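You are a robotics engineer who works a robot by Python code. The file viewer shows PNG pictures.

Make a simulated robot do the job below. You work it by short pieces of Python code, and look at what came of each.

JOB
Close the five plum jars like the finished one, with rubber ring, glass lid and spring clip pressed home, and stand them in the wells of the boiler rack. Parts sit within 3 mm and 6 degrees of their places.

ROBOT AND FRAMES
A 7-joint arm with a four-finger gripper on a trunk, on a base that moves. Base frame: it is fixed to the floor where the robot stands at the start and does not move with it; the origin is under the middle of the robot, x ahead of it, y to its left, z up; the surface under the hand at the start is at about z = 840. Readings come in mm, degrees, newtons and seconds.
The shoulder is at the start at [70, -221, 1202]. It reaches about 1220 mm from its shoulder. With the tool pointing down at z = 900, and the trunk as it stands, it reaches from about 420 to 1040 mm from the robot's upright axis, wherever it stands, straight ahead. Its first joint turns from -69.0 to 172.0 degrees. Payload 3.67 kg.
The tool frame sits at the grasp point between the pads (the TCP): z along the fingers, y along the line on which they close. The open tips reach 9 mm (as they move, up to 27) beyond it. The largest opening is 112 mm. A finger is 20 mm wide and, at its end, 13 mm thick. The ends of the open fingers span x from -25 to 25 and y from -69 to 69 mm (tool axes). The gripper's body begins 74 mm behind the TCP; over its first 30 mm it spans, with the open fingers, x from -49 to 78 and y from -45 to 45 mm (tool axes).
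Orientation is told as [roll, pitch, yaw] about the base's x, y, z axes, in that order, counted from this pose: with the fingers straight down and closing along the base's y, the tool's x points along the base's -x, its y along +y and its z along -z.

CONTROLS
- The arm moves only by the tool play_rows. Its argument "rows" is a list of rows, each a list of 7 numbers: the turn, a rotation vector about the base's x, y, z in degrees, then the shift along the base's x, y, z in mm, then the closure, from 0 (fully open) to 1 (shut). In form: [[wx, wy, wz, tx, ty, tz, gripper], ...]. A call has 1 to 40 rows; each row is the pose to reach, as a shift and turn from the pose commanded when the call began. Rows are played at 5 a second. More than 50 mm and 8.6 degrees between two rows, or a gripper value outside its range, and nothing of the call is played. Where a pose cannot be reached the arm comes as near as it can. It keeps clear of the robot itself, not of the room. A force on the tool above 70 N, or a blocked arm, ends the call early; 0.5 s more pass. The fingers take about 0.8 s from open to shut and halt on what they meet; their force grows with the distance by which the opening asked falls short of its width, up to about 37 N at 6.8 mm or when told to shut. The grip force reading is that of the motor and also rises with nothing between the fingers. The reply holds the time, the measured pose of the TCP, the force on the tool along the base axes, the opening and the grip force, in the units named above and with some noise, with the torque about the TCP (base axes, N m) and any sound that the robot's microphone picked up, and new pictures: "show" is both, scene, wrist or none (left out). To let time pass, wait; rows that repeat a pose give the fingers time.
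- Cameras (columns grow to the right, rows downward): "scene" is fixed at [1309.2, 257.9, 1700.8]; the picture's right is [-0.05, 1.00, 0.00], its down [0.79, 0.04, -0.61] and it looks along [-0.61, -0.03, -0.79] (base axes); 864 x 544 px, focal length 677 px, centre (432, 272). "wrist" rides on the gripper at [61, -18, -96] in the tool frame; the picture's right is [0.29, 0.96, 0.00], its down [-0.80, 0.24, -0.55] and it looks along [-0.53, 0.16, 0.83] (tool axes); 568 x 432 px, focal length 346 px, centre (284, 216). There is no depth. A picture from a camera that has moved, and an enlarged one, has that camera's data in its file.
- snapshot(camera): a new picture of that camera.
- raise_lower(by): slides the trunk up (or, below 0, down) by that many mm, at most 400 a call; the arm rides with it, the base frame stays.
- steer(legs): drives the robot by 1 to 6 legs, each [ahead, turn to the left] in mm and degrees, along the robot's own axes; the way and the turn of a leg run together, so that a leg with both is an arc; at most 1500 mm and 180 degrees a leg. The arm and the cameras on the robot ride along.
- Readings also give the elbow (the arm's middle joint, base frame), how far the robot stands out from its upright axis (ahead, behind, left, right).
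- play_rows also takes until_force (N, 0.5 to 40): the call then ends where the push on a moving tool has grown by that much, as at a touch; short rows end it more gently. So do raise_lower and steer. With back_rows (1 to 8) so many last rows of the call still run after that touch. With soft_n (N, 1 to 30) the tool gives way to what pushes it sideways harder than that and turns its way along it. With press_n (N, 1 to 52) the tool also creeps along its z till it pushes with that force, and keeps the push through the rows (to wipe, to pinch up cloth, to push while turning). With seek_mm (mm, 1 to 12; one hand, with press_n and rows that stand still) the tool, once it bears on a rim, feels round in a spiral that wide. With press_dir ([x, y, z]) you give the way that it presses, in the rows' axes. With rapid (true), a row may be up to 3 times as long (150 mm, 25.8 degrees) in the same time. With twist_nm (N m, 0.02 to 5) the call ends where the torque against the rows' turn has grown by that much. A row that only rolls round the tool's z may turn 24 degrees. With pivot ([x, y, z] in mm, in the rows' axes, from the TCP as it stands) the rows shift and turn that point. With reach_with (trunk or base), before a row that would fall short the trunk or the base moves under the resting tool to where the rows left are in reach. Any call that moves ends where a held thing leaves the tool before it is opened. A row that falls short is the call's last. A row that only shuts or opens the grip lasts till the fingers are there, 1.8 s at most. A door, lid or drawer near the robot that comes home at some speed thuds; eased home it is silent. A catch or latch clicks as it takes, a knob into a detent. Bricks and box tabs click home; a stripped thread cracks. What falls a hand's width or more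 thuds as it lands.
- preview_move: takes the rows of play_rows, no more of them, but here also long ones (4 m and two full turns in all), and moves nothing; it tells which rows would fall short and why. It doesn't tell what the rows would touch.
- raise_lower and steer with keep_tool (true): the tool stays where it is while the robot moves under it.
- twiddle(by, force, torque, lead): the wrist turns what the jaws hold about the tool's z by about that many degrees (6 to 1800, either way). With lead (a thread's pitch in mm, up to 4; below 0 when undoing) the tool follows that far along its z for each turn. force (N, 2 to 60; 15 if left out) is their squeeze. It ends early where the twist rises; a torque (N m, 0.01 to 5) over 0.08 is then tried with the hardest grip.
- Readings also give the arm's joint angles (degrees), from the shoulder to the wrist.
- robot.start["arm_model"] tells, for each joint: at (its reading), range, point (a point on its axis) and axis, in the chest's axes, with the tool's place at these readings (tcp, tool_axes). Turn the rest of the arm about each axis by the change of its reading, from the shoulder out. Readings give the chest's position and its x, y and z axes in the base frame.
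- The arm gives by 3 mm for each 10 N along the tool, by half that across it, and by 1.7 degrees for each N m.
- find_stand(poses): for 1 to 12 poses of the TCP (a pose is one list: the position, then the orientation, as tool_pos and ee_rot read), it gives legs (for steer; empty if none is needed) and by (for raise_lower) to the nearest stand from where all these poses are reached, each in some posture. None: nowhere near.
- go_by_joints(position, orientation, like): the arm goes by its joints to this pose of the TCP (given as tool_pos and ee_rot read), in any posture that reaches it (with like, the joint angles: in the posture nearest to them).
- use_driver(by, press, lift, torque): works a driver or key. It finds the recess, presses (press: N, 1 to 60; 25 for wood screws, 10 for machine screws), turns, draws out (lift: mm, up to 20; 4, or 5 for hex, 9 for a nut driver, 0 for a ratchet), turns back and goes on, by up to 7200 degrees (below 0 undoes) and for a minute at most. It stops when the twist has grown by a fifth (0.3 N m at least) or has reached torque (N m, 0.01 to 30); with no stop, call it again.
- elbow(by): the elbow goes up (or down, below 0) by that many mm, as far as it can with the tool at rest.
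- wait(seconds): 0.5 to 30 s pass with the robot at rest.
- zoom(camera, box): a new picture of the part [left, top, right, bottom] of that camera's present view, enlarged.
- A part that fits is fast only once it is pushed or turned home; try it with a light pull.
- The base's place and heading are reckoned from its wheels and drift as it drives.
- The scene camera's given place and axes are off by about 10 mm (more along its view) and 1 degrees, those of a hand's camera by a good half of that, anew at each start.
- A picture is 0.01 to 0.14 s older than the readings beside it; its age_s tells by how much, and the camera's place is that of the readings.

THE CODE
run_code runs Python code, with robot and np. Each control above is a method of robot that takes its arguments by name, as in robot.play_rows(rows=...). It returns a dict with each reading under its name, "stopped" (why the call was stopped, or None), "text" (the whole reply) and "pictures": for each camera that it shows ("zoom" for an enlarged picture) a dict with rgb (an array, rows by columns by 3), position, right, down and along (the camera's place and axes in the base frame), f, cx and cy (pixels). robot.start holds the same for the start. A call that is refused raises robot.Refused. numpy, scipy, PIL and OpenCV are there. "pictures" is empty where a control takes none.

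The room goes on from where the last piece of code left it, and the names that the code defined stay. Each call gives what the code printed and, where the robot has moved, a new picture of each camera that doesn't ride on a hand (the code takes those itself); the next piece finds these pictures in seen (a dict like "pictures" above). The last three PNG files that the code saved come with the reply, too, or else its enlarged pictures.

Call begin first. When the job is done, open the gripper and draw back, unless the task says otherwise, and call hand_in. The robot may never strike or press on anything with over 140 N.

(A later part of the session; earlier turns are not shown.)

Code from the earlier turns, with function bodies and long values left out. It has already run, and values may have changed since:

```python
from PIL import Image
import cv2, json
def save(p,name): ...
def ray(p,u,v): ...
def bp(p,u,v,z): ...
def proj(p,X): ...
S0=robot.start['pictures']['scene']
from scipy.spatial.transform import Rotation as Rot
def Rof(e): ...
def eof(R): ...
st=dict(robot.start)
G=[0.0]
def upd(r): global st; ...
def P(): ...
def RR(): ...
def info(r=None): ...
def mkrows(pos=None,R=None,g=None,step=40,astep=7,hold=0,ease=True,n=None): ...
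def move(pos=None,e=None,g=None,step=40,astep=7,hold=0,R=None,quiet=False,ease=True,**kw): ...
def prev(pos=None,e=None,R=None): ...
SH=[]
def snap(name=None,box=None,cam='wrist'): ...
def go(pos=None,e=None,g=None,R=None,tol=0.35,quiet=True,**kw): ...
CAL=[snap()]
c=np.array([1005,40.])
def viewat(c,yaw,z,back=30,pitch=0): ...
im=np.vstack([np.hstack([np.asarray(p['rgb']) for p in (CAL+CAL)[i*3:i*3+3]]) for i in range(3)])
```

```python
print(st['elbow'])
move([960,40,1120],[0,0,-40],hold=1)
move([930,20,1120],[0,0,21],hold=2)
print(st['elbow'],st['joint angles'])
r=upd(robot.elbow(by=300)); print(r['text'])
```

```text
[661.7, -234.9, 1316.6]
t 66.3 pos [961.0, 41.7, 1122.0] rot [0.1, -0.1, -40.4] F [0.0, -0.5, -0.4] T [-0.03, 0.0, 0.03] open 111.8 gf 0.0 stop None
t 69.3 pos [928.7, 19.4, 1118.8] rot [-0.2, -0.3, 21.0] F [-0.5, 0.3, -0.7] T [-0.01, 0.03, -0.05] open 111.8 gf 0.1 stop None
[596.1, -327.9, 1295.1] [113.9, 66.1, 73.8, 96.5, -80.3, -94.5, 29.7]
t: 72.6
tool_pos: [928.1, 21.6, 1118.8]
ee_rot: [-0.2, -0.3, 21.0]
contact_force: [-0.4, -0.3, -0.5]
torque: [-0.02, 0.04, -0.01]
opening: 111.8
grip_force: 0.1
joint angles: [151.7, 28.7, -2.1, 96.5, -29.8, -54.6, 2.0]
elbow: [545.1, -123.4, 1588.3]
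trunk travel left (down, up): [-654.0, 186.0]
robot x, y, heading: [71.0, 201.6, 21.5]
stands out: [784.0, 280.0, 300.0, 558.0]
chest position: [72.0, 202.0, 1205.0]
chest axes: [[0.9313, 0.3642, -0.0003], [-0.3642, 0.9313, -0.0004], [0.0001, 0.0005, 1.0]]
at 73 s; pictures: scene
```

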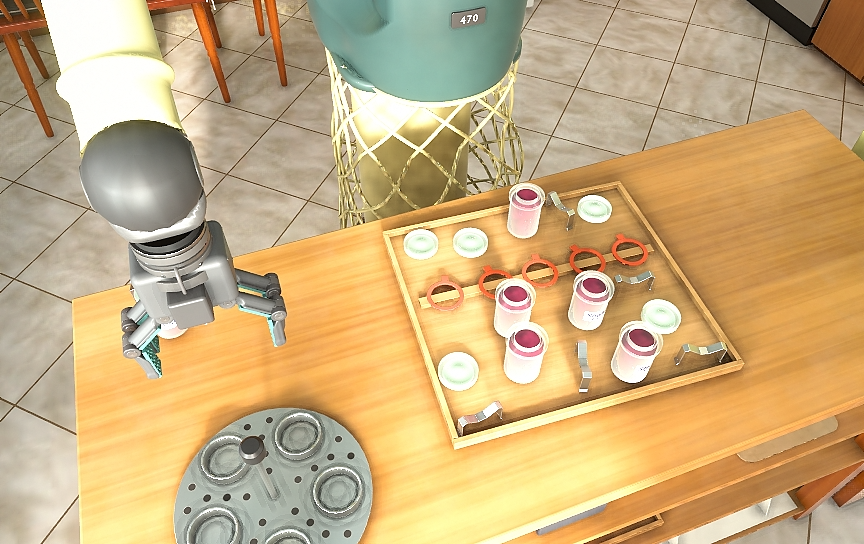

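```python
for ps,e in [([850,-10,1030],[0,-25,21]),([880,0,1100],[0,-12,21]),([1020,45,1090],[0,18,21]),([950,110,1080],[-25,0,21]),([990,-70,1080],[25,0,21]),([900,0,1080],[0,0,21])]:
    if e[1]==18: move([900,0,1120],[0,0,21],quiet=True)
    r=move(ps,e,hold=4,quiet=True)
    if r['stopped']: break
    upd(robot.wait(seconds=0.5)); print('   ',st['tool_pos'],st['ee_rot'],st['joint angles'])
    CAL.append(snap())
im=np.vstack([np.hstack([np.asarray(p['rgb']) for p in CAL[-6:][i*3:i*3+3]]) for i in range(2)])
Image.fromarray(im).save('a.png')
```

```text
[851.4, -10.0, 1029.4] [0.3, -24.8, 21.0] [158.5, 27.6, -17.3, 121.9, -40.8, -8.0, 9.1]
    [879.9, -2.0, 1099.4] [-0.2, -12.1, 21.1] [160.3, 29.6, -9.3, 111.0, -35.0, -35.6, 5.1]
    [1020.0, 47.3, 1091.1] [0.2, 17.9, 21.2] [130.6, 24.2, 4.7, 67.6, -23.1, -81.0, -4.9]
    [951.1, 109.2, 1078.9] [-24.9, -0.1, 20.8] [141.9, 5.9, -4.4, 96.0, -36.6, -48.7, 18.9]
    [990.5, -70.9, 1079.7] [24.7, 0.0, 21.1] [142.0, 48.9, 7.1, 77.4, -20.6, -70.0, -15.2]
    [899.2, 0.8, 1079.9] [0.3, 0.0, 20.7] [152.7, 30.5, -4.5, 102.0, -32.2, -50.1, 3.3]
at 91 s; pictures: scene, a.png
```

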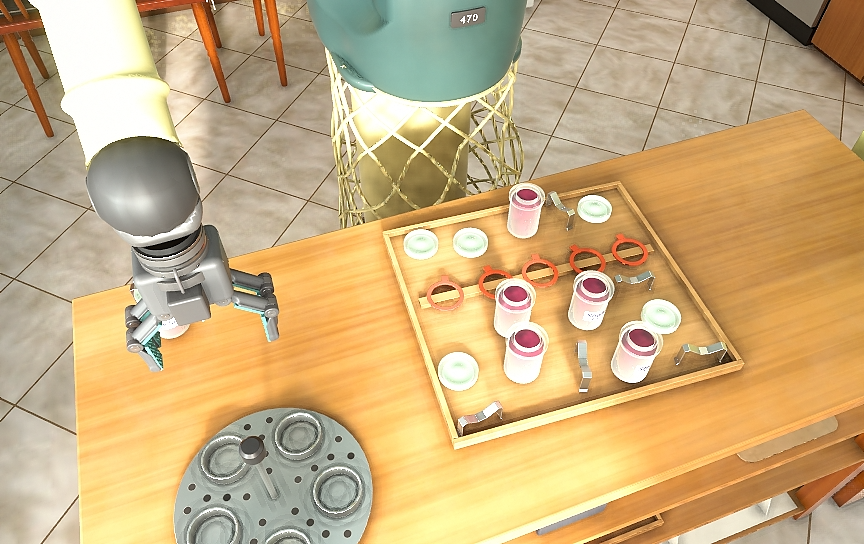

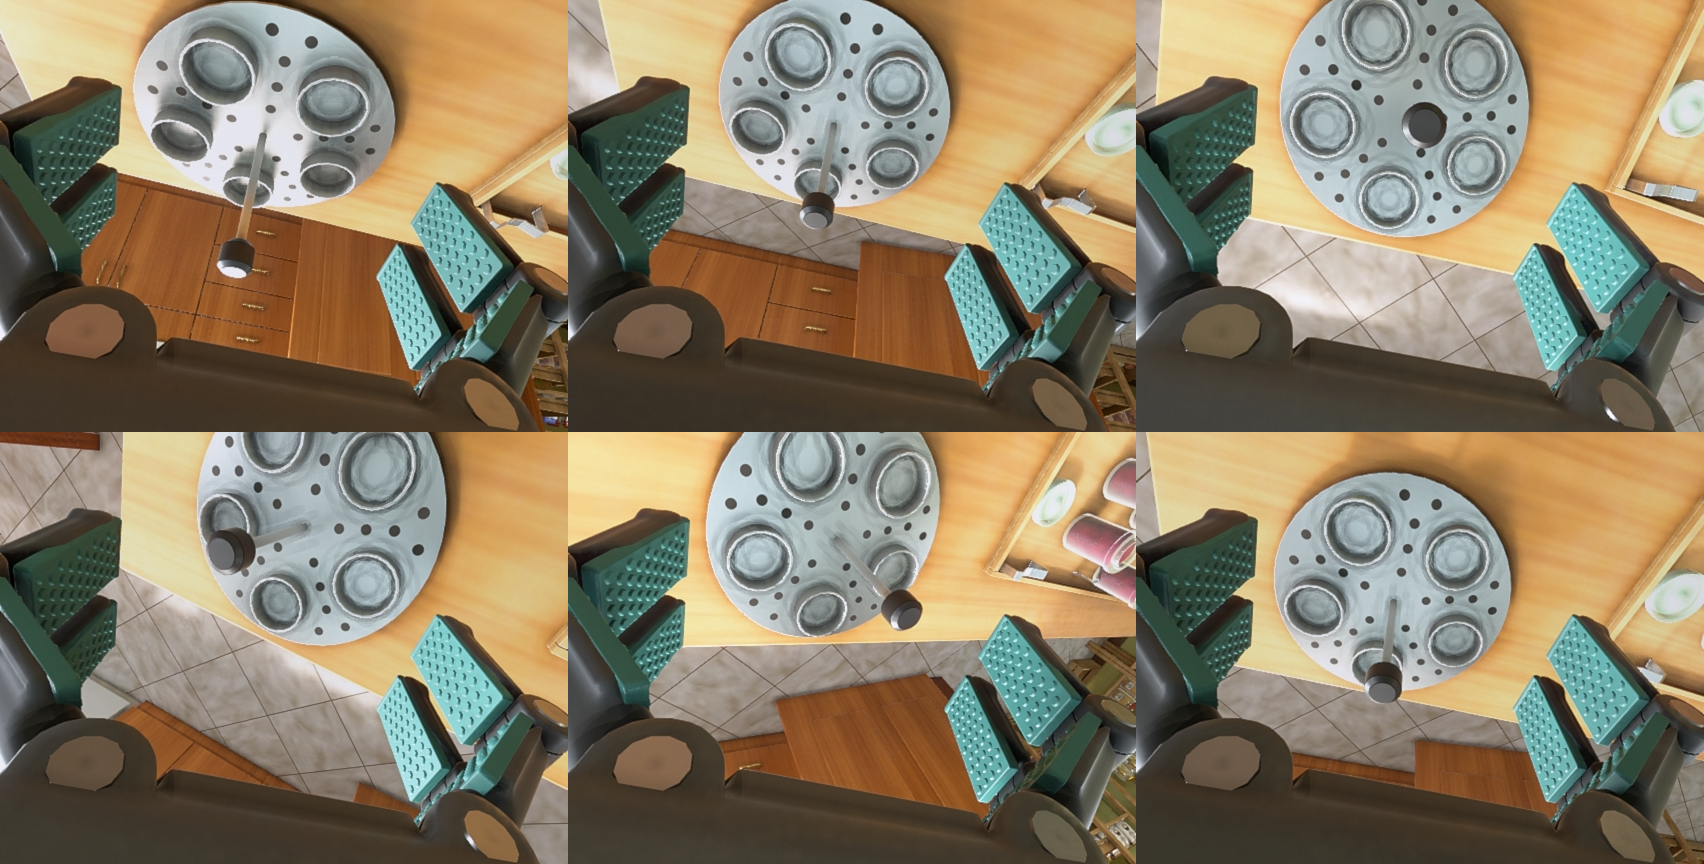

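```python
from scipy import ndimage as ndi
from scipy.optimize import least_squares
def dots(p):
    g=cv2.cvtColor(np.asarray(p['rgb']),cv2.COLOR_RGB2GRAY).astype(float)
    bg=cv2.morphologyEx(g,cv2.MORPH_CLOSE,cv2.getStructuringElement(cv2.MORPH_ELLIPSE,(21,21)))
    ratio=g/np.maximum(bg,1)
    lab,n=ndi.label(ratio<0.66)
    out=[]
    for i,s in enumerate(ndi.find_objects(lab)):
        m=lab[s]==i+1; a=m.sum()
        if a<18 or a>220: continue
        if s[0].start<2 or s[1].start<2: continue
        ys,xs=np.nonzero(m); C=np.cov(xs,ys); ev=np.linalg.eigvalsh(C)
        if ev[0]/ev[1]<0.35 or a/(4*np.pi*np.sqrt(ev.prod()))<0.93: continue
        u=xs.mean()+s[1].start+0.5; v=ys.mean()+s[0].start+0.5
        X=bp(p,u,v,846)
        if np.linalg.norm(X[:2]-[1005,45])>150: continue
        if bg[int(v),int(u)]<110: continue
        out.append((u,v))
    return np.array(out)
D=[dots(p) for p in CAL]
print([len(d) for d in D])
im=np.full((700,700,3),255,np.uint8)
for k,(p,d) in enumerate(zip(CAL,D)):
    for u,v in d:
        X=bp(p,u,v,846); cv2.circle(im,(int(350+2.2*(X[1]-45)),int(350+2.2*(X[0]-1005))),2,tuple(int(c) for c in np.random.RandomState(k).randint(0,220,3)),-1)
Image.fromarray(im).save('a.png')
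```

```text
[26, 26, 24, 24, 24, 20, 20, 18, 23, 20, 17, 26, 23, 21, 23, 26]
at 91 s; pictures: a.png
```

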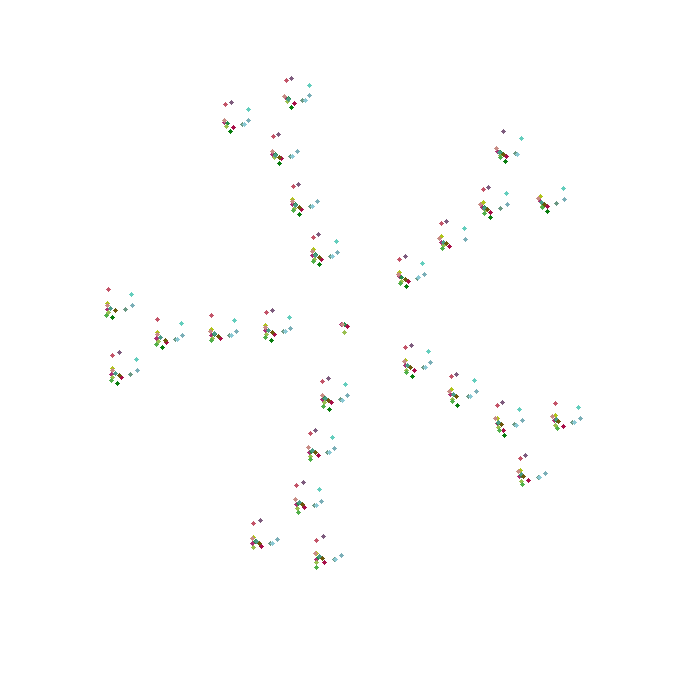

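```python
from scipy.cluster.hierarchy import fclusterdata
obs=[(k,u,v,*bp(CAL[k],u,v,846)[:2]) for k,d in enumerate(D) for u,v in d]
obs=np.array(obs); obs=obs[np.linalg.norm(obs[:,3:5]-[994,42],axis=1)>20]
cl=fclusterdata(obs[:,3:5],15,criterion='distance',method='complete')
cl=fclusterdata(obs[:,3:5],9,criterion='distance',method='average')
cl=fclusterdata(obs[:,3:5],7.5,criterion='distance',method='single')
ids=[c for c in np.unique(cl) if (cl==c).sum()>=5]; print(len(ids),[(cl==c).sum() for c in np.unique(cl)])
keep=np.isin(cl,ids); obs=obs[keep]; ci=np.searchsorted(ids,cl[keep])
X0=np.array([obs[ci==i,3:5].mean(0) for i in range(len(ids))])
def corr(p,x):
    M=np.stack([p['right'],p['down'],p['along']],1).astype(float)
    U,_,Vt=np.linalg.svd(M); M=U@Vt
    q=dict(p); q['position']=np.array(p['position'])+M@x[3:6]
    M2=M@Rot.from_rotvec(x[:3],degrees=True).as_matrix()
    q['right'],q['down'],q['along']=M2.T
    return q
def res(x,usef=False,usek=False):
    pts=np.c_[x[9:].reshape(-1,2),np.full(len(ids),x[6])]
    out=[]
    for k in range(len(CAL)):
        m=obs[:,0]==k; q=corr(CAL[k],x)
        if usef: q['f']=q['f']*(1+x[7])
        uv=proj(q,pts[ci[m]])
        if usek:
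            n=(uv-[284,216])/346; uv=[284,216]+n*346*(1+x[8]*(n**2).sum(1,keepdims=True))
        out.append(uv-obs[m,1:3])
    return np.concatenate(out).ravel()
for uf,uk in [(0,0),(1,0),(1,1)]:
    x0=np.r_[np.zeros(6),846,0,0,X0.ravel()]
    s=least_squares(res,x0,args=(uf,uk),loss='soft_l1',f_scale=0.5)
    rr=res(s.x,uf,uk).reshape(-1,2)
    print(s.x[:9].round(3),np.sqrt((rr**2).mean()),np.median(np.abs(rr)))
    if not uf: sol=s.x.copy(); print([tuple(rr[obs[:,0]==k].mean(0).round(2)) for k in range(len(CAL))])
```

```text
25 [np.int64(14), np.int64(14), np.int64(16), np.int64(16), np.int64(15), np.int64(13), np.int64(12), np.int64(1), np.int64(15), np.int64(15), np.int64(2), np.int64(11), np.int64(13), np.int64(14), np.int64(15), np.int64(14), np.int64(14), np.int64(16), np.int64(14), np.int64(13), np.int64(15), np.int64(15), np.int64(13), np.int64(12), np.int64(13), np.int64(16), np.int64(15)]
[-6.07000e-01  9.36000e-01 -4.66000e-01  1.33900e+00 -5.90000e-02
 -1.45760e+01  8.49608e+02 -1.31505e+02  7.13470e+01] 0.6341973590693273 0.39380094371747987
[(np.float64(0.27), np.float64(0.4)), (np.float64(-0.32), np.float64(0.08)), (np.float64(-0.15), np.float64(0.9)), (np.float64(-1.29), np.float64(-0.33)), (np.float64(0.51), np.float64(0.55)), (np.float64(0.14), np.float64(0.67)), (np.float64(-0.31), np.float64(0.21)), (np.float64(-0.45), np.float64(-0.11)), (np.float64(0.58), np.float64(0.45)), (np.float64(0.46), np.float64(-0.85)), (np.float64(0.65), np.float64(-1.59)), (np.float64(0.49), np.float64(-0.22)), (np.float64(-0.13), np.float64(-0.65)), (np.float64(-0.36), np.float64(-0.32)), (np.float64(0.11), np.float64(-1.28)), (np.float64(-0.28), np.float64(0.54))]
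[-6.16000e-01  9.39000e-01 -4.66000e-01  1.32100e+00 -1.03000e-01
 -1.43220e+01  8.49614e+02 -1.00000e-03  2.59682e+02] 0.6342462400336656 0.3944740150273276
[-5.53000e-01  9.24000e-01 -4.69000e-01  1.38500e+00  2.59000e-01
 -1.64640e+01  8.49559e+02  4.00000e-03  8.00000e-03] 0.6329016410468112 0.390312781971609
at 91 s; pictures: none, as the robot has not moved
```

```python
from PIL import ImageDraw
p=snap()
def T2W(p,X): return p['tp']+np.asarray(X,float)@p['tR'].T
tips=np.array([[x,y,9] for y in (-55.9,55.9) for x in (25,5,-5,-25)])
im=Image.fromarray(np.asarray(p['rgb'])).resize((568*3,432*3),Image.BICUBIC); d=ImageDraw.Draw(im)
for q,c in ((p,'red'),(corr(p,sol),'blue')):
    uv=proj(q,T2W(p,tips)); print(uv.round(1).tolist())
    for u,v in uv*3: d.ellipse([u-4,v-4,u+4,v+4],outline=c,width=2)
im.crop((0,150,1704,1200)).save('a.png')
```

```text
[[121.5, 83.6], [118.8, 145.5], [117.7, 172.2], [115.7, 219.0], [456.6, 182.4], [427.0, 227.7], [413.9, 247.6], [390.6, 283.2]]
[[131.7, 94.3], [127.7, 148.2], [125.9, 171.9], [122.8, 213.9], [428.0, 183.9], [402.9, 223.9], [391.6, 241.7], [371.3, 273.9]]
at 91 s; pictures: a.png
```

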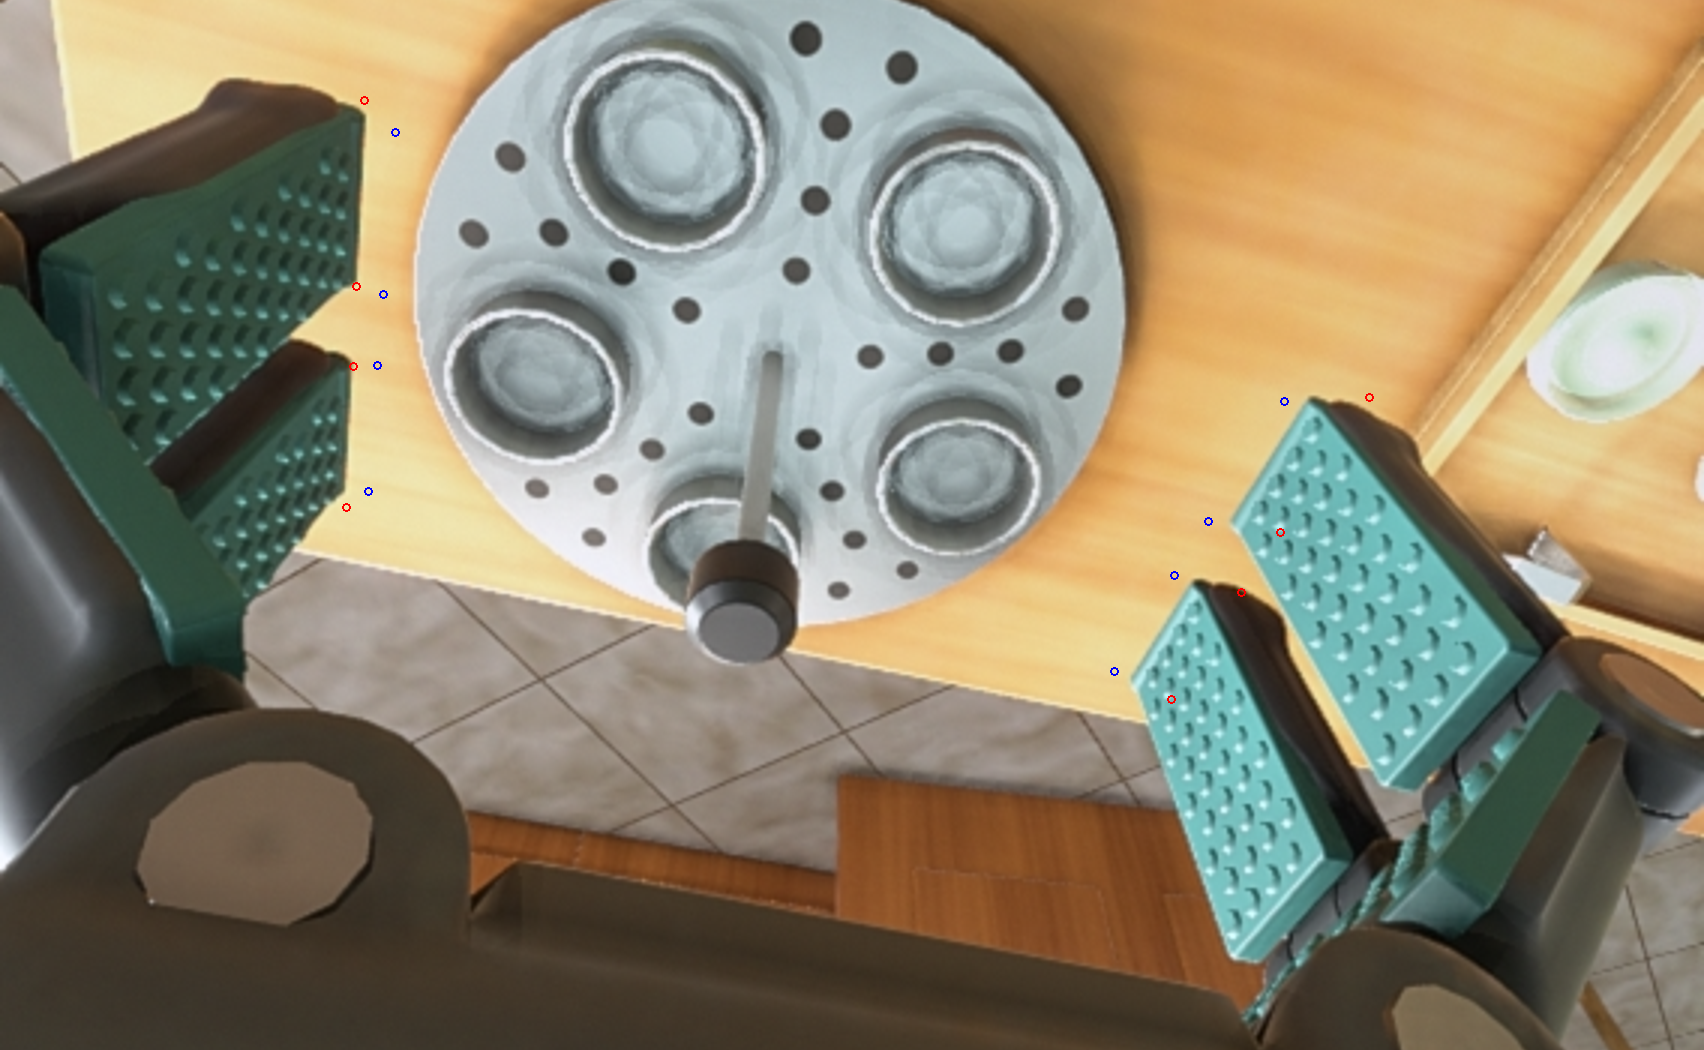

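```python
def grip(g,n=2):
    G[0]=g
    r=upd(robot.play_rows(rows=[[0,0,0,0,0,0,g]]*n)); return r
FG=[]
for g in (0.2,0.35,0.5,0.7,0.87,1.0):
    grip(g,4); p=snap(); p['op']=st['opening']; FG.append(p); print(g,st['opening'],st['grip_force'],st['tool_pos'])
im=np.vstack([np.hstack([np.asarray(p['rgb']) for p in FG[i*3:i*3+3]]) for i in range(2)])
Image.fromarray(im).save('a.png')
```

```text
0.2 90.1 0.0 [898.5, 1.3, 1080.4]
0.35 72.8 0.1 [898.9, 1.8, 1080.9]
0.5 55.9 0.1 [898.7, 1.8, 1080.8]
0.7 33.9 0.0 [898.5, 1.7, 1080.7]
0.87 14.8 0.0 [898.3, 1.7, 1080.6]
1.0 0.0 30.5 [898.1, 1.6, 1080.7]
at 99 s; pictures: scene, a.png
```

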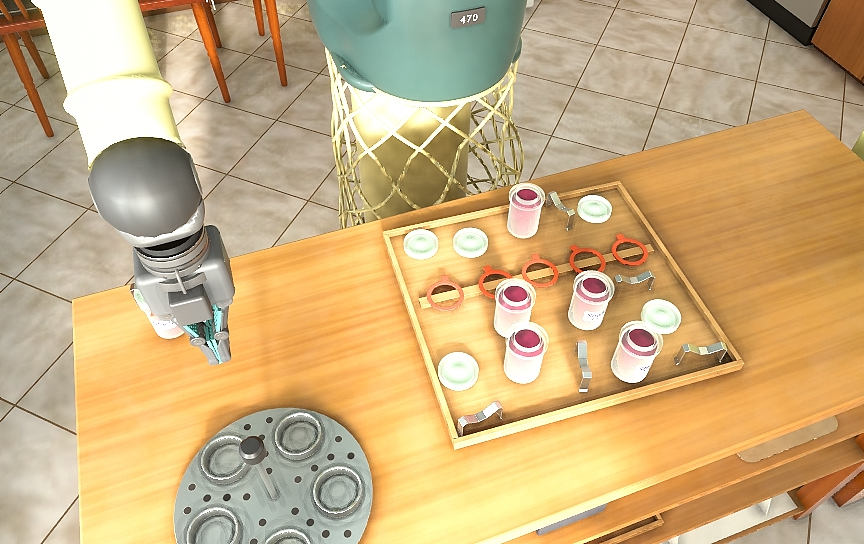

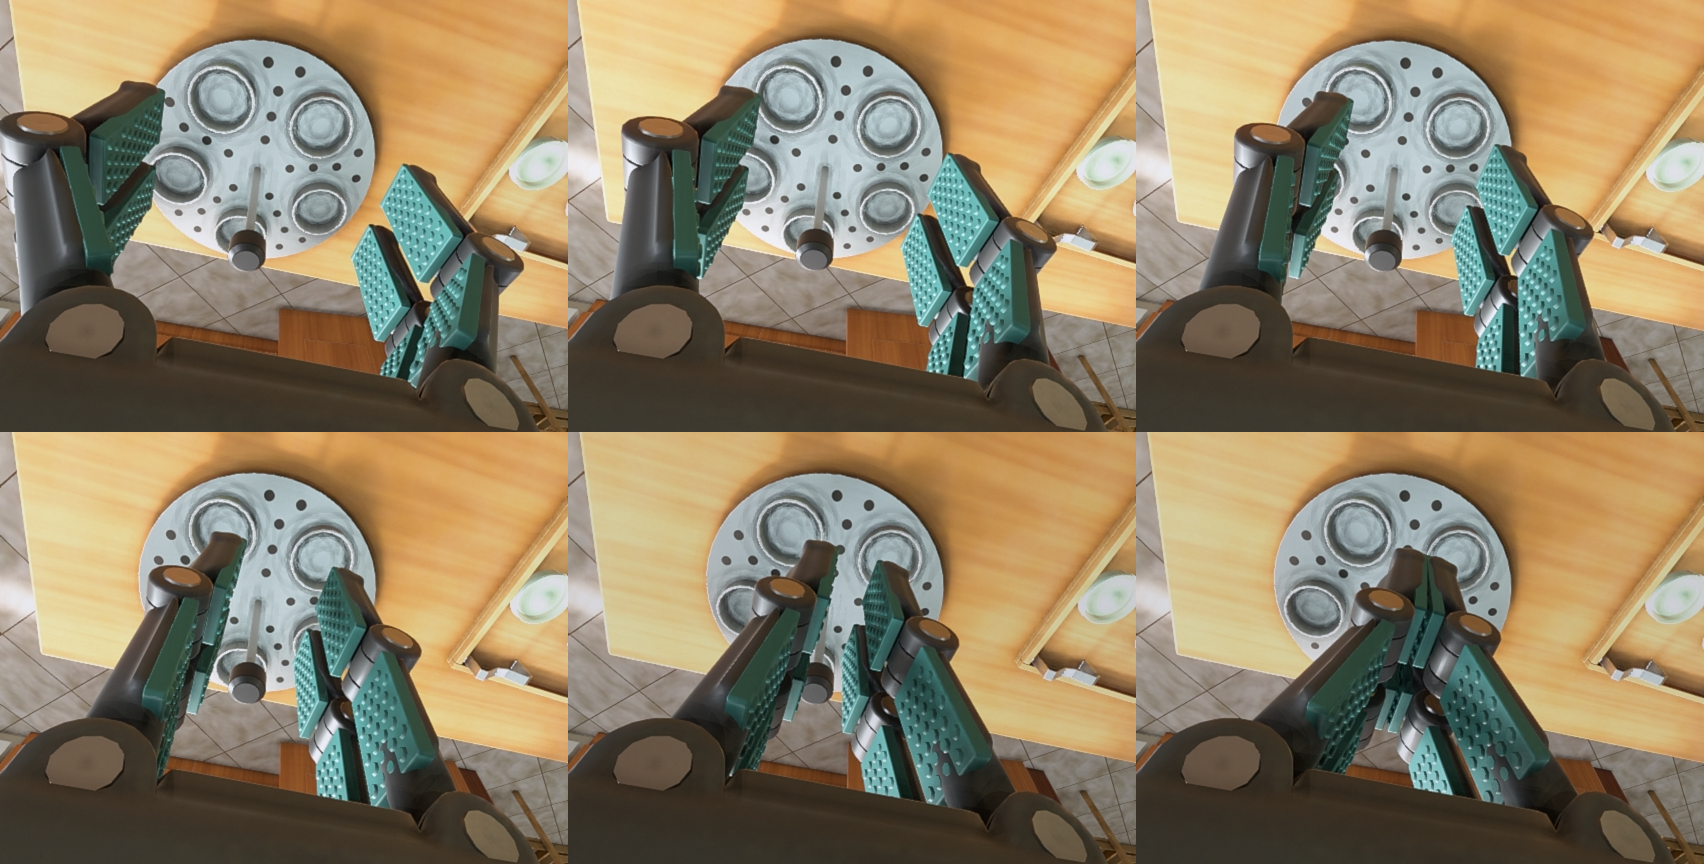

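```python
def crop(p,box,s=4,grid=20):
    im=Image.fromarray(np.asarray(p['rgb'])).crop(box).resize(((box[2]-box[0])*s,(box[3]-box[1])*s),Image.BICUBIC)
    return im
ims=[crop(q,(100,70,460,290),4) for q in (CAL[-1],FG[0],FG[1],FG[2])]
Image.fromarray(np.vstack([np.asarray(i) for i in ims[:2]])).save('a.png')
Image.fromarray(np.vstack([np.asarray(i) for i in ims[2:]])).save('b.png')
```

```text
at 99 s; pictures: a.png, b.png
```

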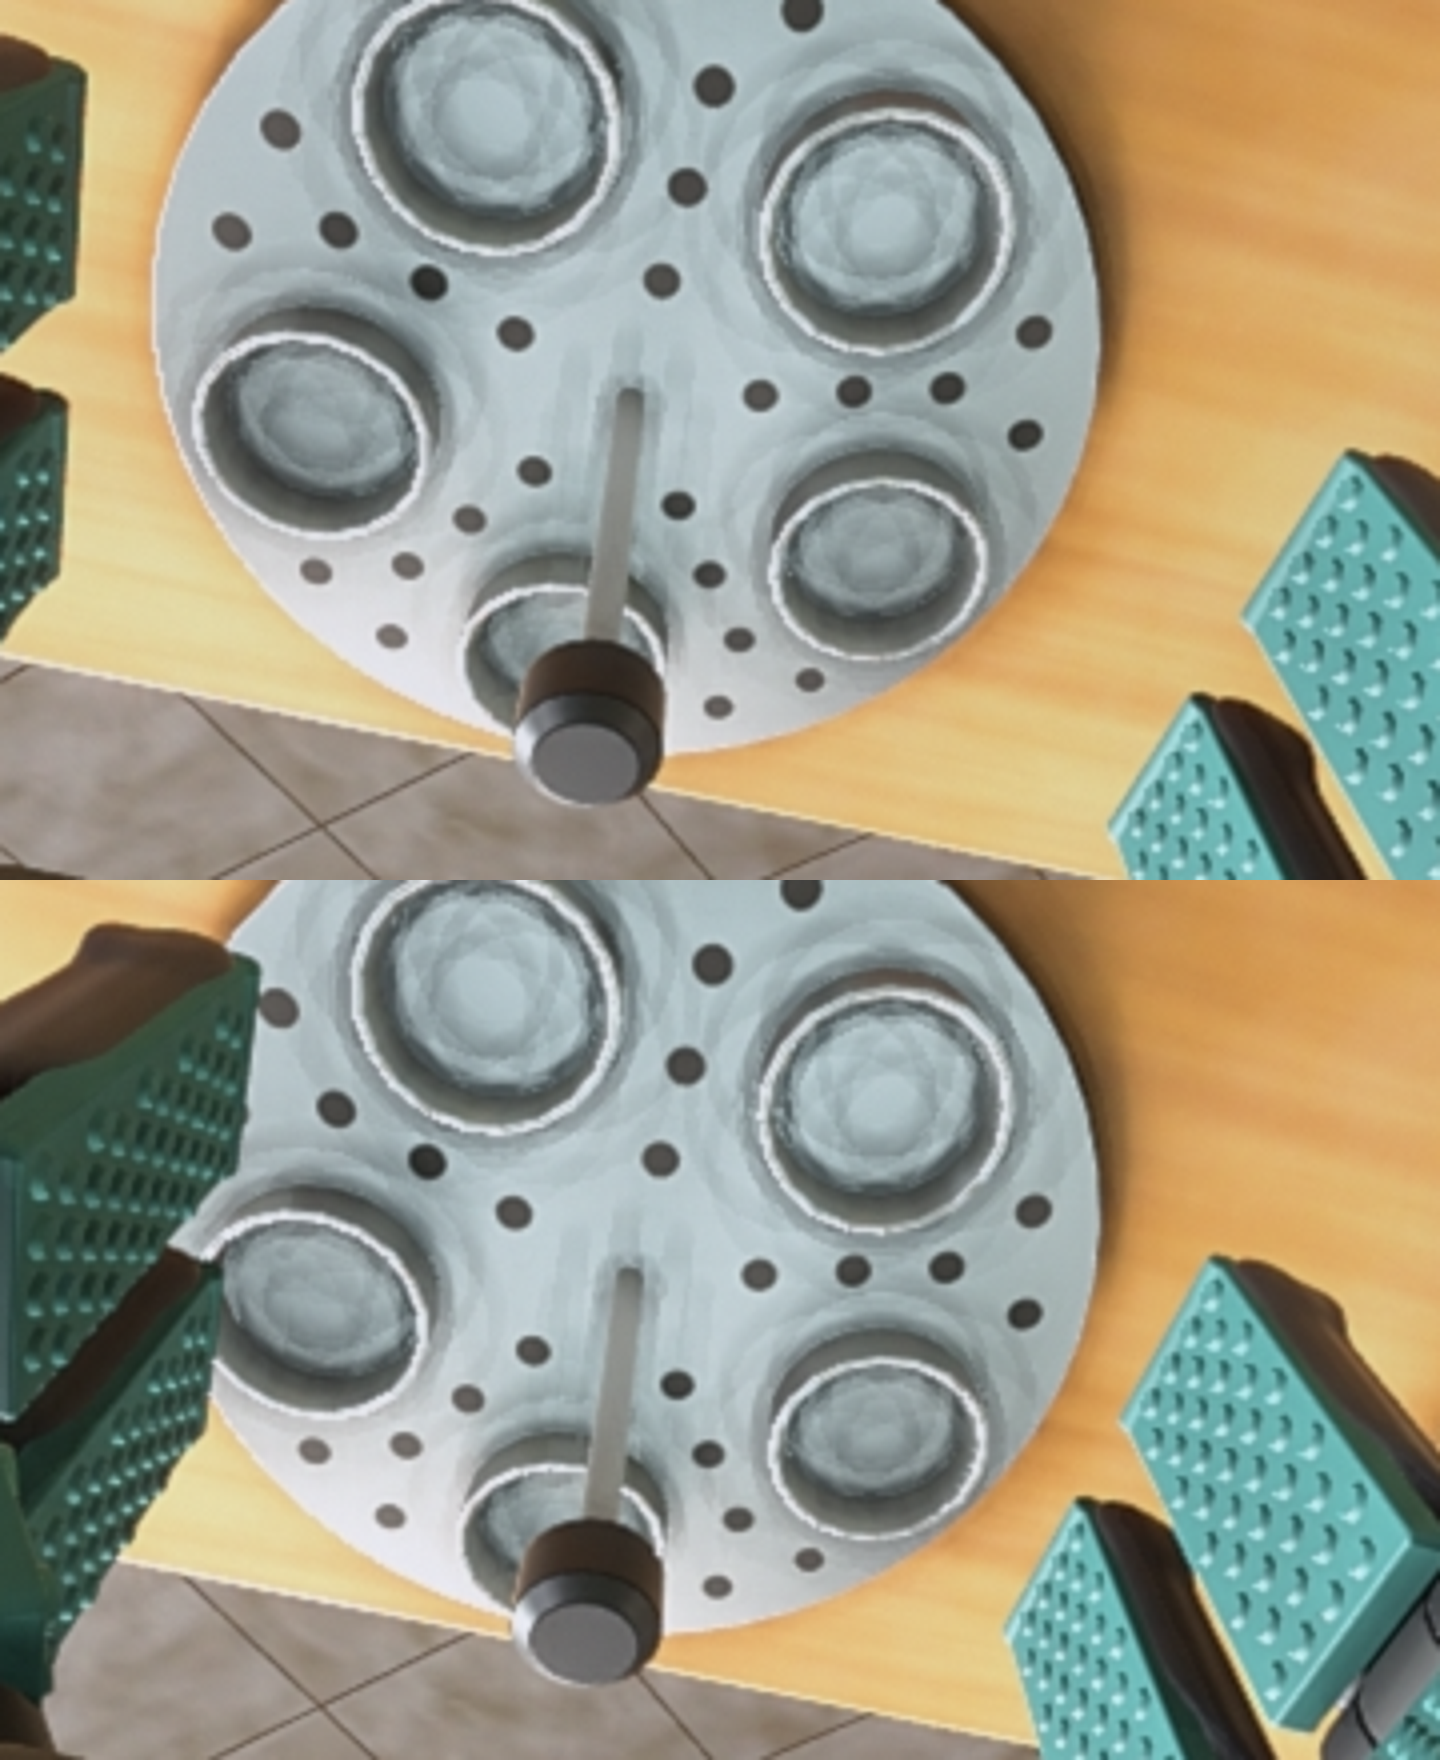

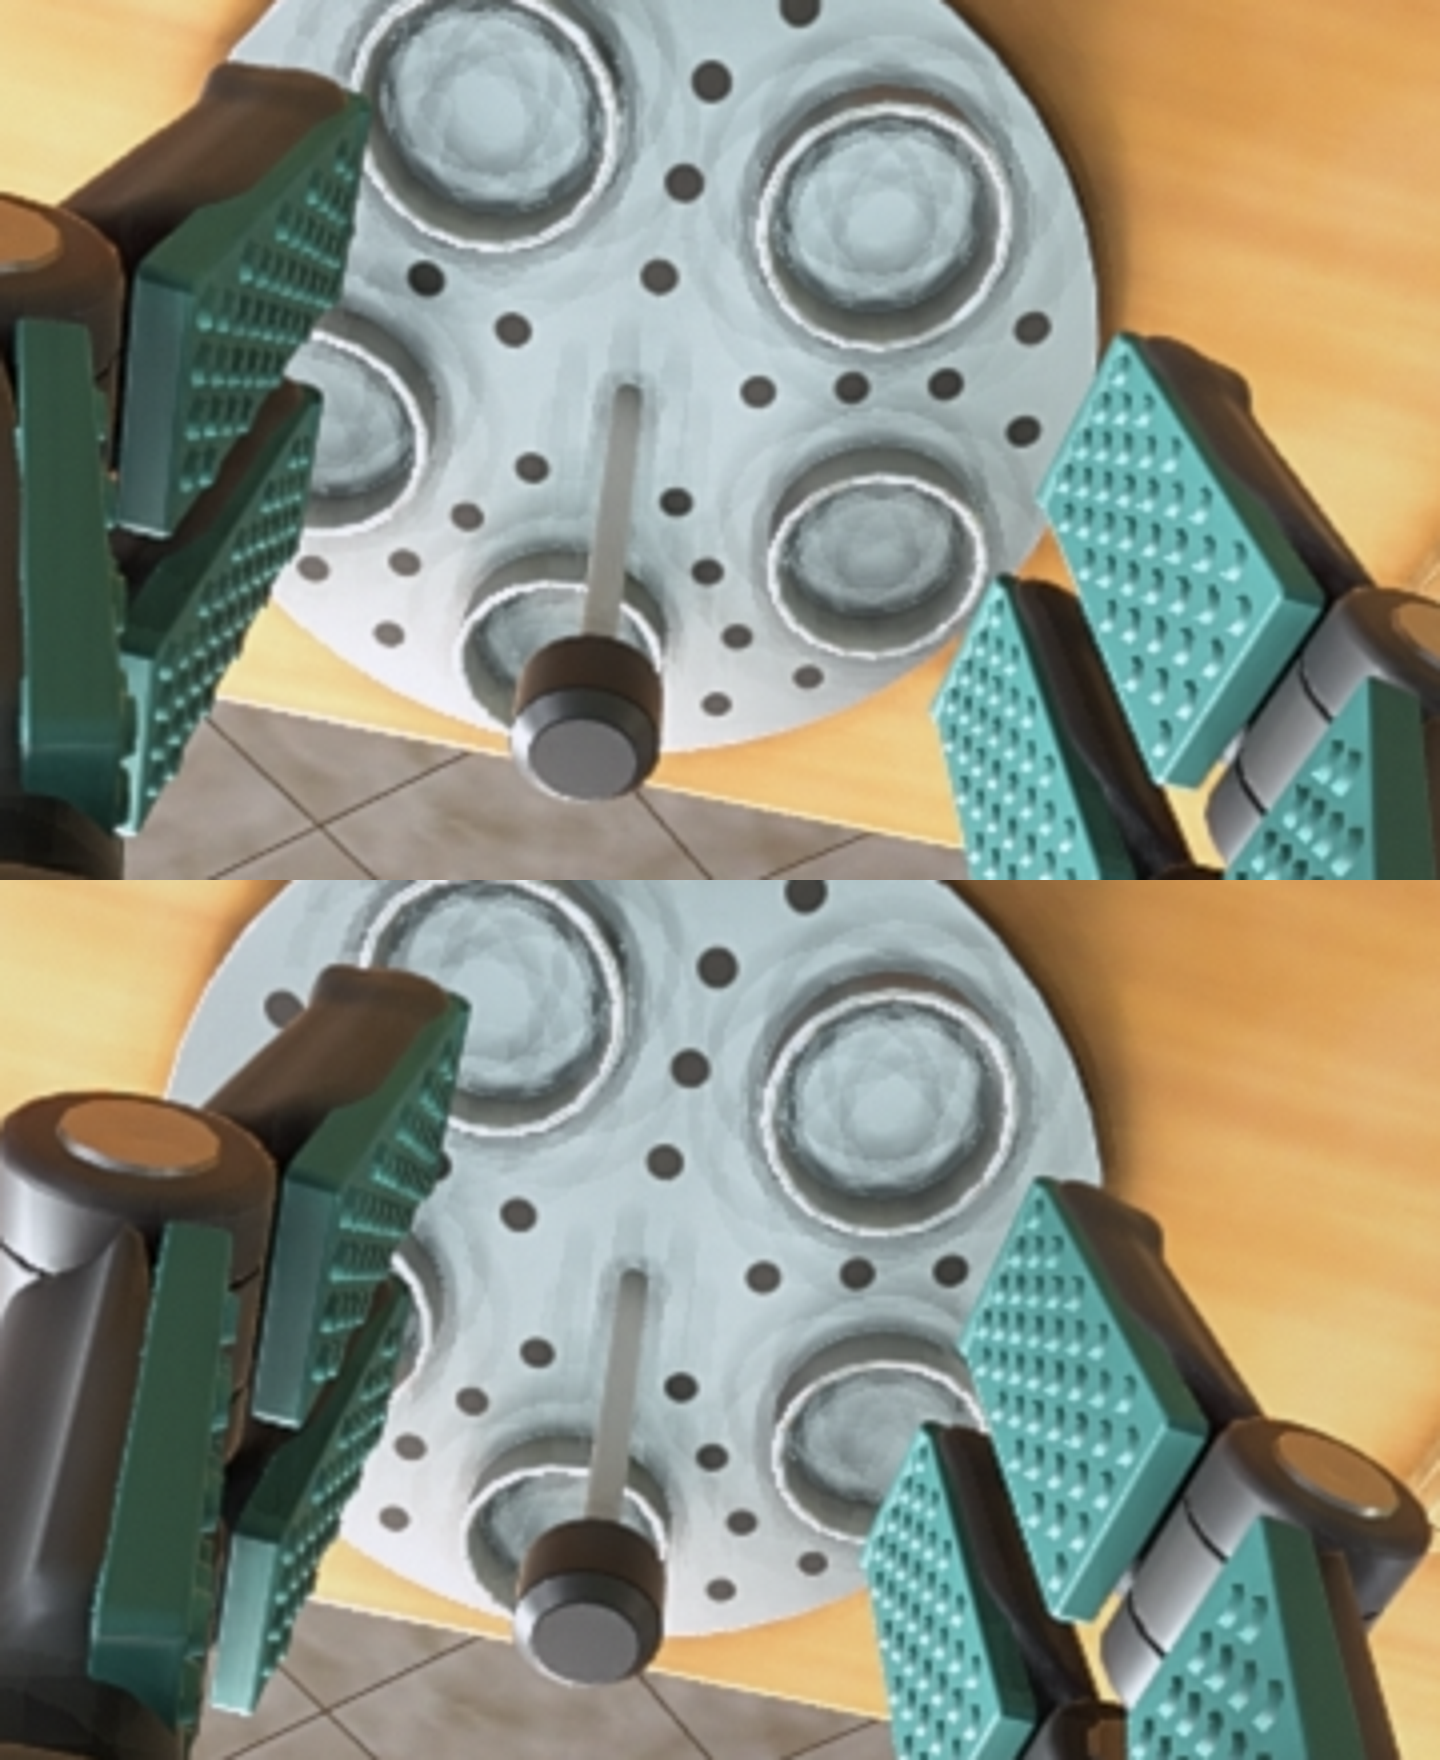

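```python
TO={111.8:{(-1,25):(86,68),(-1,5):(74,298),(-1,-5):(67,402),(-1,-25):(58,578),(1,25):(1348,452),(1,5):(1242,617),(1,-5):(1194,695),(1,-25):(1109,826)},
90.1:{(-1,25):(260,85),(-1,5):(238,290),(-1,-5):(222,388),(-1,-25):(205,552),(1,25):(1212,378),(1,5):(1120,542),(1,-5):(1078,620),(1,-25):(1004,752)},
72.8:{(-1,25):(370,102),(-1,-5):(322,398),(1,25):(1120,334),(1,5):(1037,498),(1,-5):(998,577),(1,-25):(930,710)},
55.9:{(-1,25):(469,122),(1,25):(1038,300),(1,5):(961,465),(1,-5):(925,545),(1,-25):(861,680)}}
# nominal camera in tool frame
cp=np.mean([q['tR'].T@(np.array(q['position'])-q['tp']) for q in CAL[1:]],0)
cM=np.mean([q['tR'].T@np.stack([q['right'],q['down'],q['along']],1) for q in CAL[1:]],0)
print(cp,cM.T)
CT=dict(position=cp,right=cM[:,0],down=cM[:,1],along=cM[:,2],f=CAL[0]['f'],cx=284,cy=216)
nv=len(CAL); ni=len(ids)
def res2(x,wt=1):
    pts=np.c_[x[7:7+2*ni].reshape(-1,2),np.full(ni,x[6])]
    pv=x[7+2*ni:7+2*ni+6*nv].reshape(nv,6); f=x[7+2*ni+6*nv:]
    out=[]
    for k in range(nv):
        m=obs[:,0]==k; q=corr(CAL[k],x[:6]); Rk=Rot.from_rotvec(pv[k,:3],degrees=True).as_matrix()
        X=(pts[ci[m]]-CAL[k]['tp'])@Rk.T+CAL[k]['tp']+pv[k,3:]
        out.append(((proj(q,X)-obs[m,1:3])/0.2).ravel())
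    out.append((pv[:,:3]/0.1).ravel()); out.append((pv[:,3:]/0.8).ravel())
    q=corr(CT,x[:6])
    for j,(op,d) in enumerate(TO.items()):
        for (sy,xx),uv in d.items():
            X=[np.sign(xx)*(f[0] if abs(xx)>10 else f[1]),sy*(op/2+f[2]+f[7]*(op-80)/30),f[3+j]]
            out.append(wt*(proj(q,X)-(np.array(uv)/4+[100,70]))/0.8)
    out.append([f[7]/0.3])
    return np.concatenate(out)
for wt in (1e-3,1):
    x0=np.r_[sol[:7],sol[9:],np.zeros(6*nv),25,5,1,9,15,20,23,0]
    s=least_squares(res2,x0,args=(wt,),loss='soft_l1',f_scale=2,x_scale='jac')
    C=np.linalg.pinv(s.jac.T@s.jac)
    print(s.x[:7].round(2),np.sqrt(np.diag(C))[:7].round(2),s.x[-8:].round(2),'tip rms',np.sqrt((res2(s.x)[-55:-1]**2).mean())*0.8)
    print('cam in tool',corr(CT,s.x[:6])['position'].round(2))
    print(s.x[7+2*ni:7+2*ni+6*nv].reshape(nv,6).std(0).round(2))
sol2=s.x.copy()
```

```text
[ 60.47323285 -18.04927151 -96.71816613] [[ 2.88543626e-01  9.57459253e-01 -1.08517233e-04]
 [-7.97093322e-01  2.40155856e-01 -5.54061366e-01]
 [-5.30471562e-01  1.59977584e-01  8.32471026e-01]]
[-1.8000e-01  5.9000e-01 -5.2000e-01  3.5000e+00  2.2100e+00 -1.2120e+01
  8.5003e+02] [0.04 0.11 0.14 0.55 0.99 2.77 1.14] [24.93  5.25  0.51  5.07 14.46 18.5  21.1  -0.  ] tip rms 0.47943987051363657
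cam in tool [  66.15  -16.1  -108.04]
[0.03 0.04 0.04 0.6  0.49 0.46]
[-1.8000e-01  6.2000e-01 -5.4000e-01  3.2300e+00  2.0900e+00 -1.1680e+01
  8.5004e+02] [0.04 0.06 0.06 0.17 0.93 2.37 1.14] [2.485e+01 5.230e+00 4.200e-01 5.250e+00 1.459e+01 1.870e+01 2.130e+01
 2.000e-02] tip rms 0.32910605934470505
cam in tool [  65.94  -16.32 -107.6 ]
[0.03 0.04 0.04 0.61 0.48 0.46]
at 99 s; pictures: none, as the robot has not moved
```

```python
XC=sol2[:6].copy()
def snap(name=None,box=None,cam='wrist'):
    if box is None: p=robot.snapshot(camera=cam)['pictures'][cam]
    else: p=robot.zoom(camera=cam,box=[int(round(b)) for b in box])['pictures']['zoom']
    p=dict(p); p['tp']=P(); p['tR']=RR(); p['cam']=cam; p['op']=st['opening']
    if cam=='wrist': p=corr(p,XC)
    SH.append(p)
    if name: save(p,name)
    return p
CTc=corr(CT,XC)
def zat(X,rad=50,name=None):
    # zoom the wrist camera about world point X, covering +-rad mm
    Xt=RR().T@(np.array(X,float)-P()); uv=proj(CTc,Xt); dist=(Xt-CTc['position'])@CTc['along']
    h=max(36,rad*346.4/dist); w=h*568/432
    h=min(h,216); w=min(w,284)
    u=np.clip(uv[0],w,568-w); v=np.clip(uv[1],h,432-h)
    return snap(name,[u-w,v-h,u+w,v+h])
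def mosaic(ps,name,nc=3):
    ims=[np.asarray(p['rgb'] if isinstance(p,dict) else p) for p in ps]
    while len(ims)%nc: ims.append(np.zeros_like(ims[0]))
    Image.fromarray(np.vstack([np.hstack(ims[i:i+nc]) for i in range(0,len(ims),nc)])).save(name)
def settle(): return upd(robot.wait(seconds=0.5))
move([700,270,1090],[0,0,21],g=0,hold=2,quiet=True)
SV=[]
for ps in ([620,250,1060],[560,430,1060],[700,510,1060],[760,310,1060]):
    move(ps,[0,0,21],hold=3); SV.append(snap())
mosaic(SV,'a.png',2); print(st['text'])
```

```text
t 104.6 pos [619.8, 250.3, 1058.1] rot [0.2, -0.2, 20.6] F [0.0, 0.2, -0.1] T [0.02, 0.01, 0.06] open 111.6 gf 0.0 stop None
t 106.6 pos [557.5, 430.5, 1060.0] rot [-0.4, 0.2, 21.1] F [0.2, -0.1, 0.3] T [-0.02, 0.02, 0.04] open 111.6 gf 0.1 stop None
t 108.7 pos [701.8, 511.0, 1060.6] rot [0.0, -0.1, 21.1] F [0.1, -0.4, 0.3] T [0.0, -0.04, 0.03] open 111.6 gf 0.0 stop None
t 111.3 pos [759.8, 310.2, 1059.2] rot [0.0, -0.2, 21.0] F [-0.2, 0.9, 0.5] T [0.0, 0.01, 0.01] open 111.6 gf 0.0 stop None
t: 111.3
tool_pos: [759.8, 310.2, 1059.2]
ee_rot: [0.0, -0.2, 21.0]
contact_force: [-0.2, 0.9, 0.5]
mean force: [-0.11, -0.49, 0.07]
torque: [0.0, 0.01, 0.01]
opening: 111.6
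grip_force: 0.0
joint angles: [148.3, 7.5, 14.3, 112.5, -21.8, -39.7, 25.9]
elbow: [519.4, 75.3, 1627.1]
joints allow a turn about the tool's z of: [100.0, -230.0]
trunk travel left (down, up): [-654.0, 186.0]
robot x, y, heading: [71.0, 201.6, 21.5]
stands out: [748.0, 280.0, 300.0, 353.0]
chest position: [74.4, 200.8, 1207.4]
chest axes: [[0.9313, 0.3643, -0.0002], [-0.3643, 0.9313, 0.0003], [0.0003, -0.0002, 1.0]]
at 111 s; pictures: scene, a.png
```

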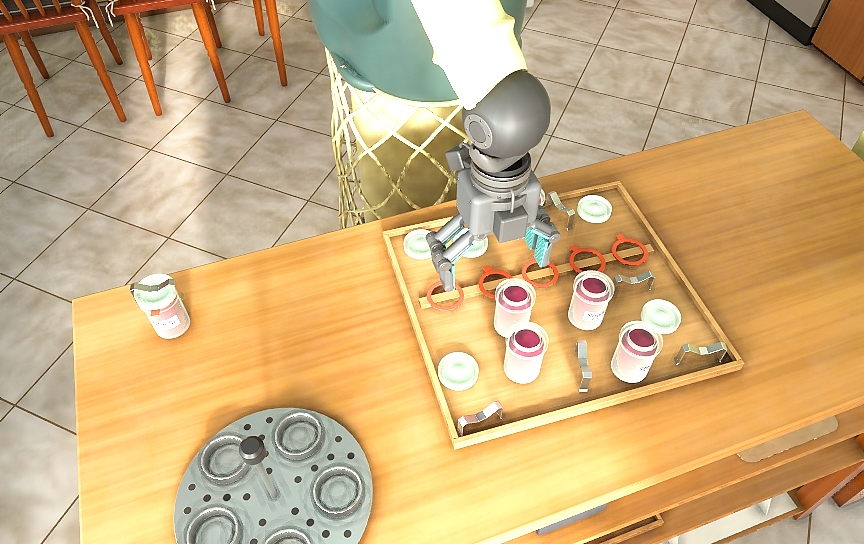

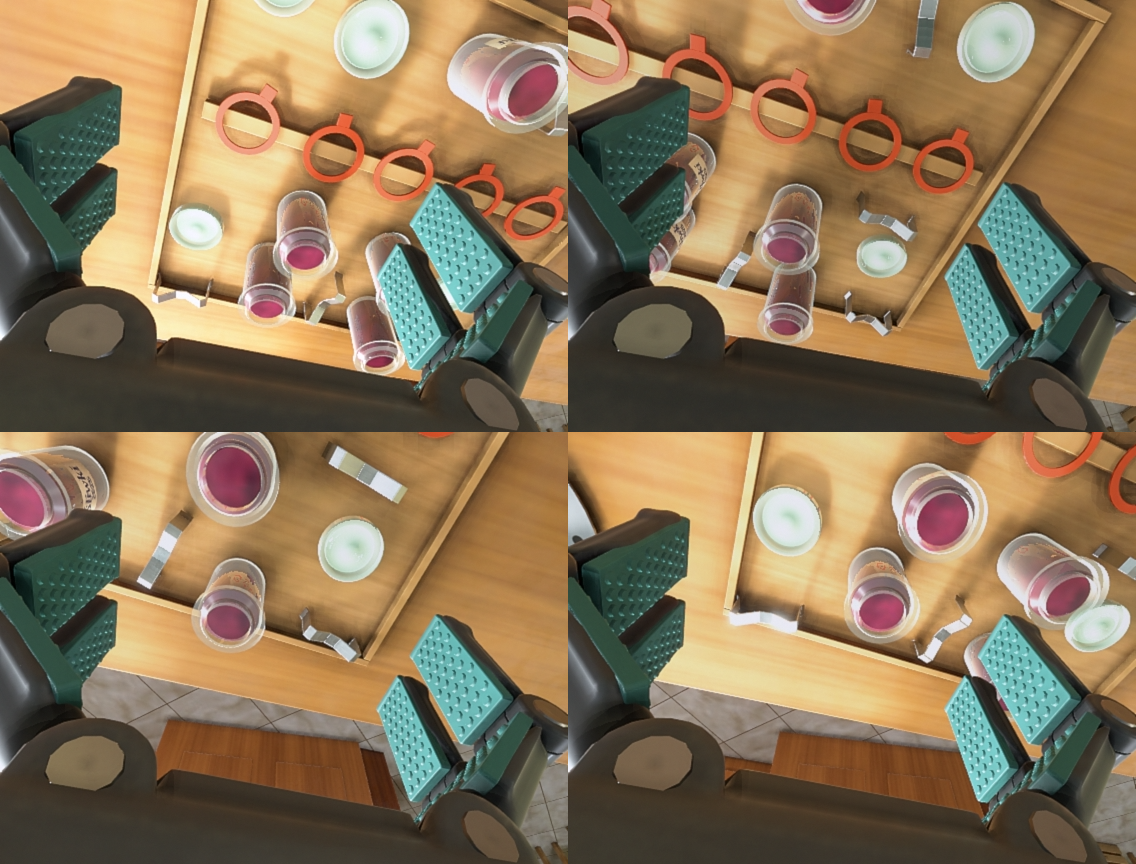

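```python
J=np.array([728,352,930.])
JV=[]
move([745,355,1010],[0,0,21],hold=3); JV.append(zat(J,50))
move([735,350,1010],[0,0,90],hold=3); JV.append(zat(J,50))
move([735,250,1000],[0,-25,90],hold=3); JV.append(zat([728,352,905],70))
move([735,250,950],[0,-48,90],hold=3); JV.append(zat([728,352,905],70)); JV.append(zat([728,352,930],40)); JV.append(snap())
mosaic(JV,'a.png',3)
```

```text
t 112.6 pos [745.7, 356.0, 1009.8] rot [0.1, 0.4, 21.1] F [-0.3, -0.2, 0.3] T [-0.01, -0.01, 0.02] open 111.6 gf 0.1 stop None
t 116.0 pos [733.3, 349.1, 1011.1] rot [0.3, -0.1, 89.5] F [0.7, 0.6, 0.4] T [-0.01, 0.0, 0.02] open 111.6 gf 0.1 stop None
t 118.2 pos [735.6, 251.1, 999.1] rot [-0.3, -25.0, 90.1] F [-0.3, -0.1, -0.1] T [0.01, 0.01, -0.01] open 111.6 gf 0.0 stop None
t 120.3 pos [738.5, 249.8, 951.3] rot [-0.1, -47.8, 90.4] F [0.7, 0.3, 0.0] T [0.0, 0.03, 0.0] open 111.6 gf 0.1 stop None
at 120 s; pictures: scene, a.png
```

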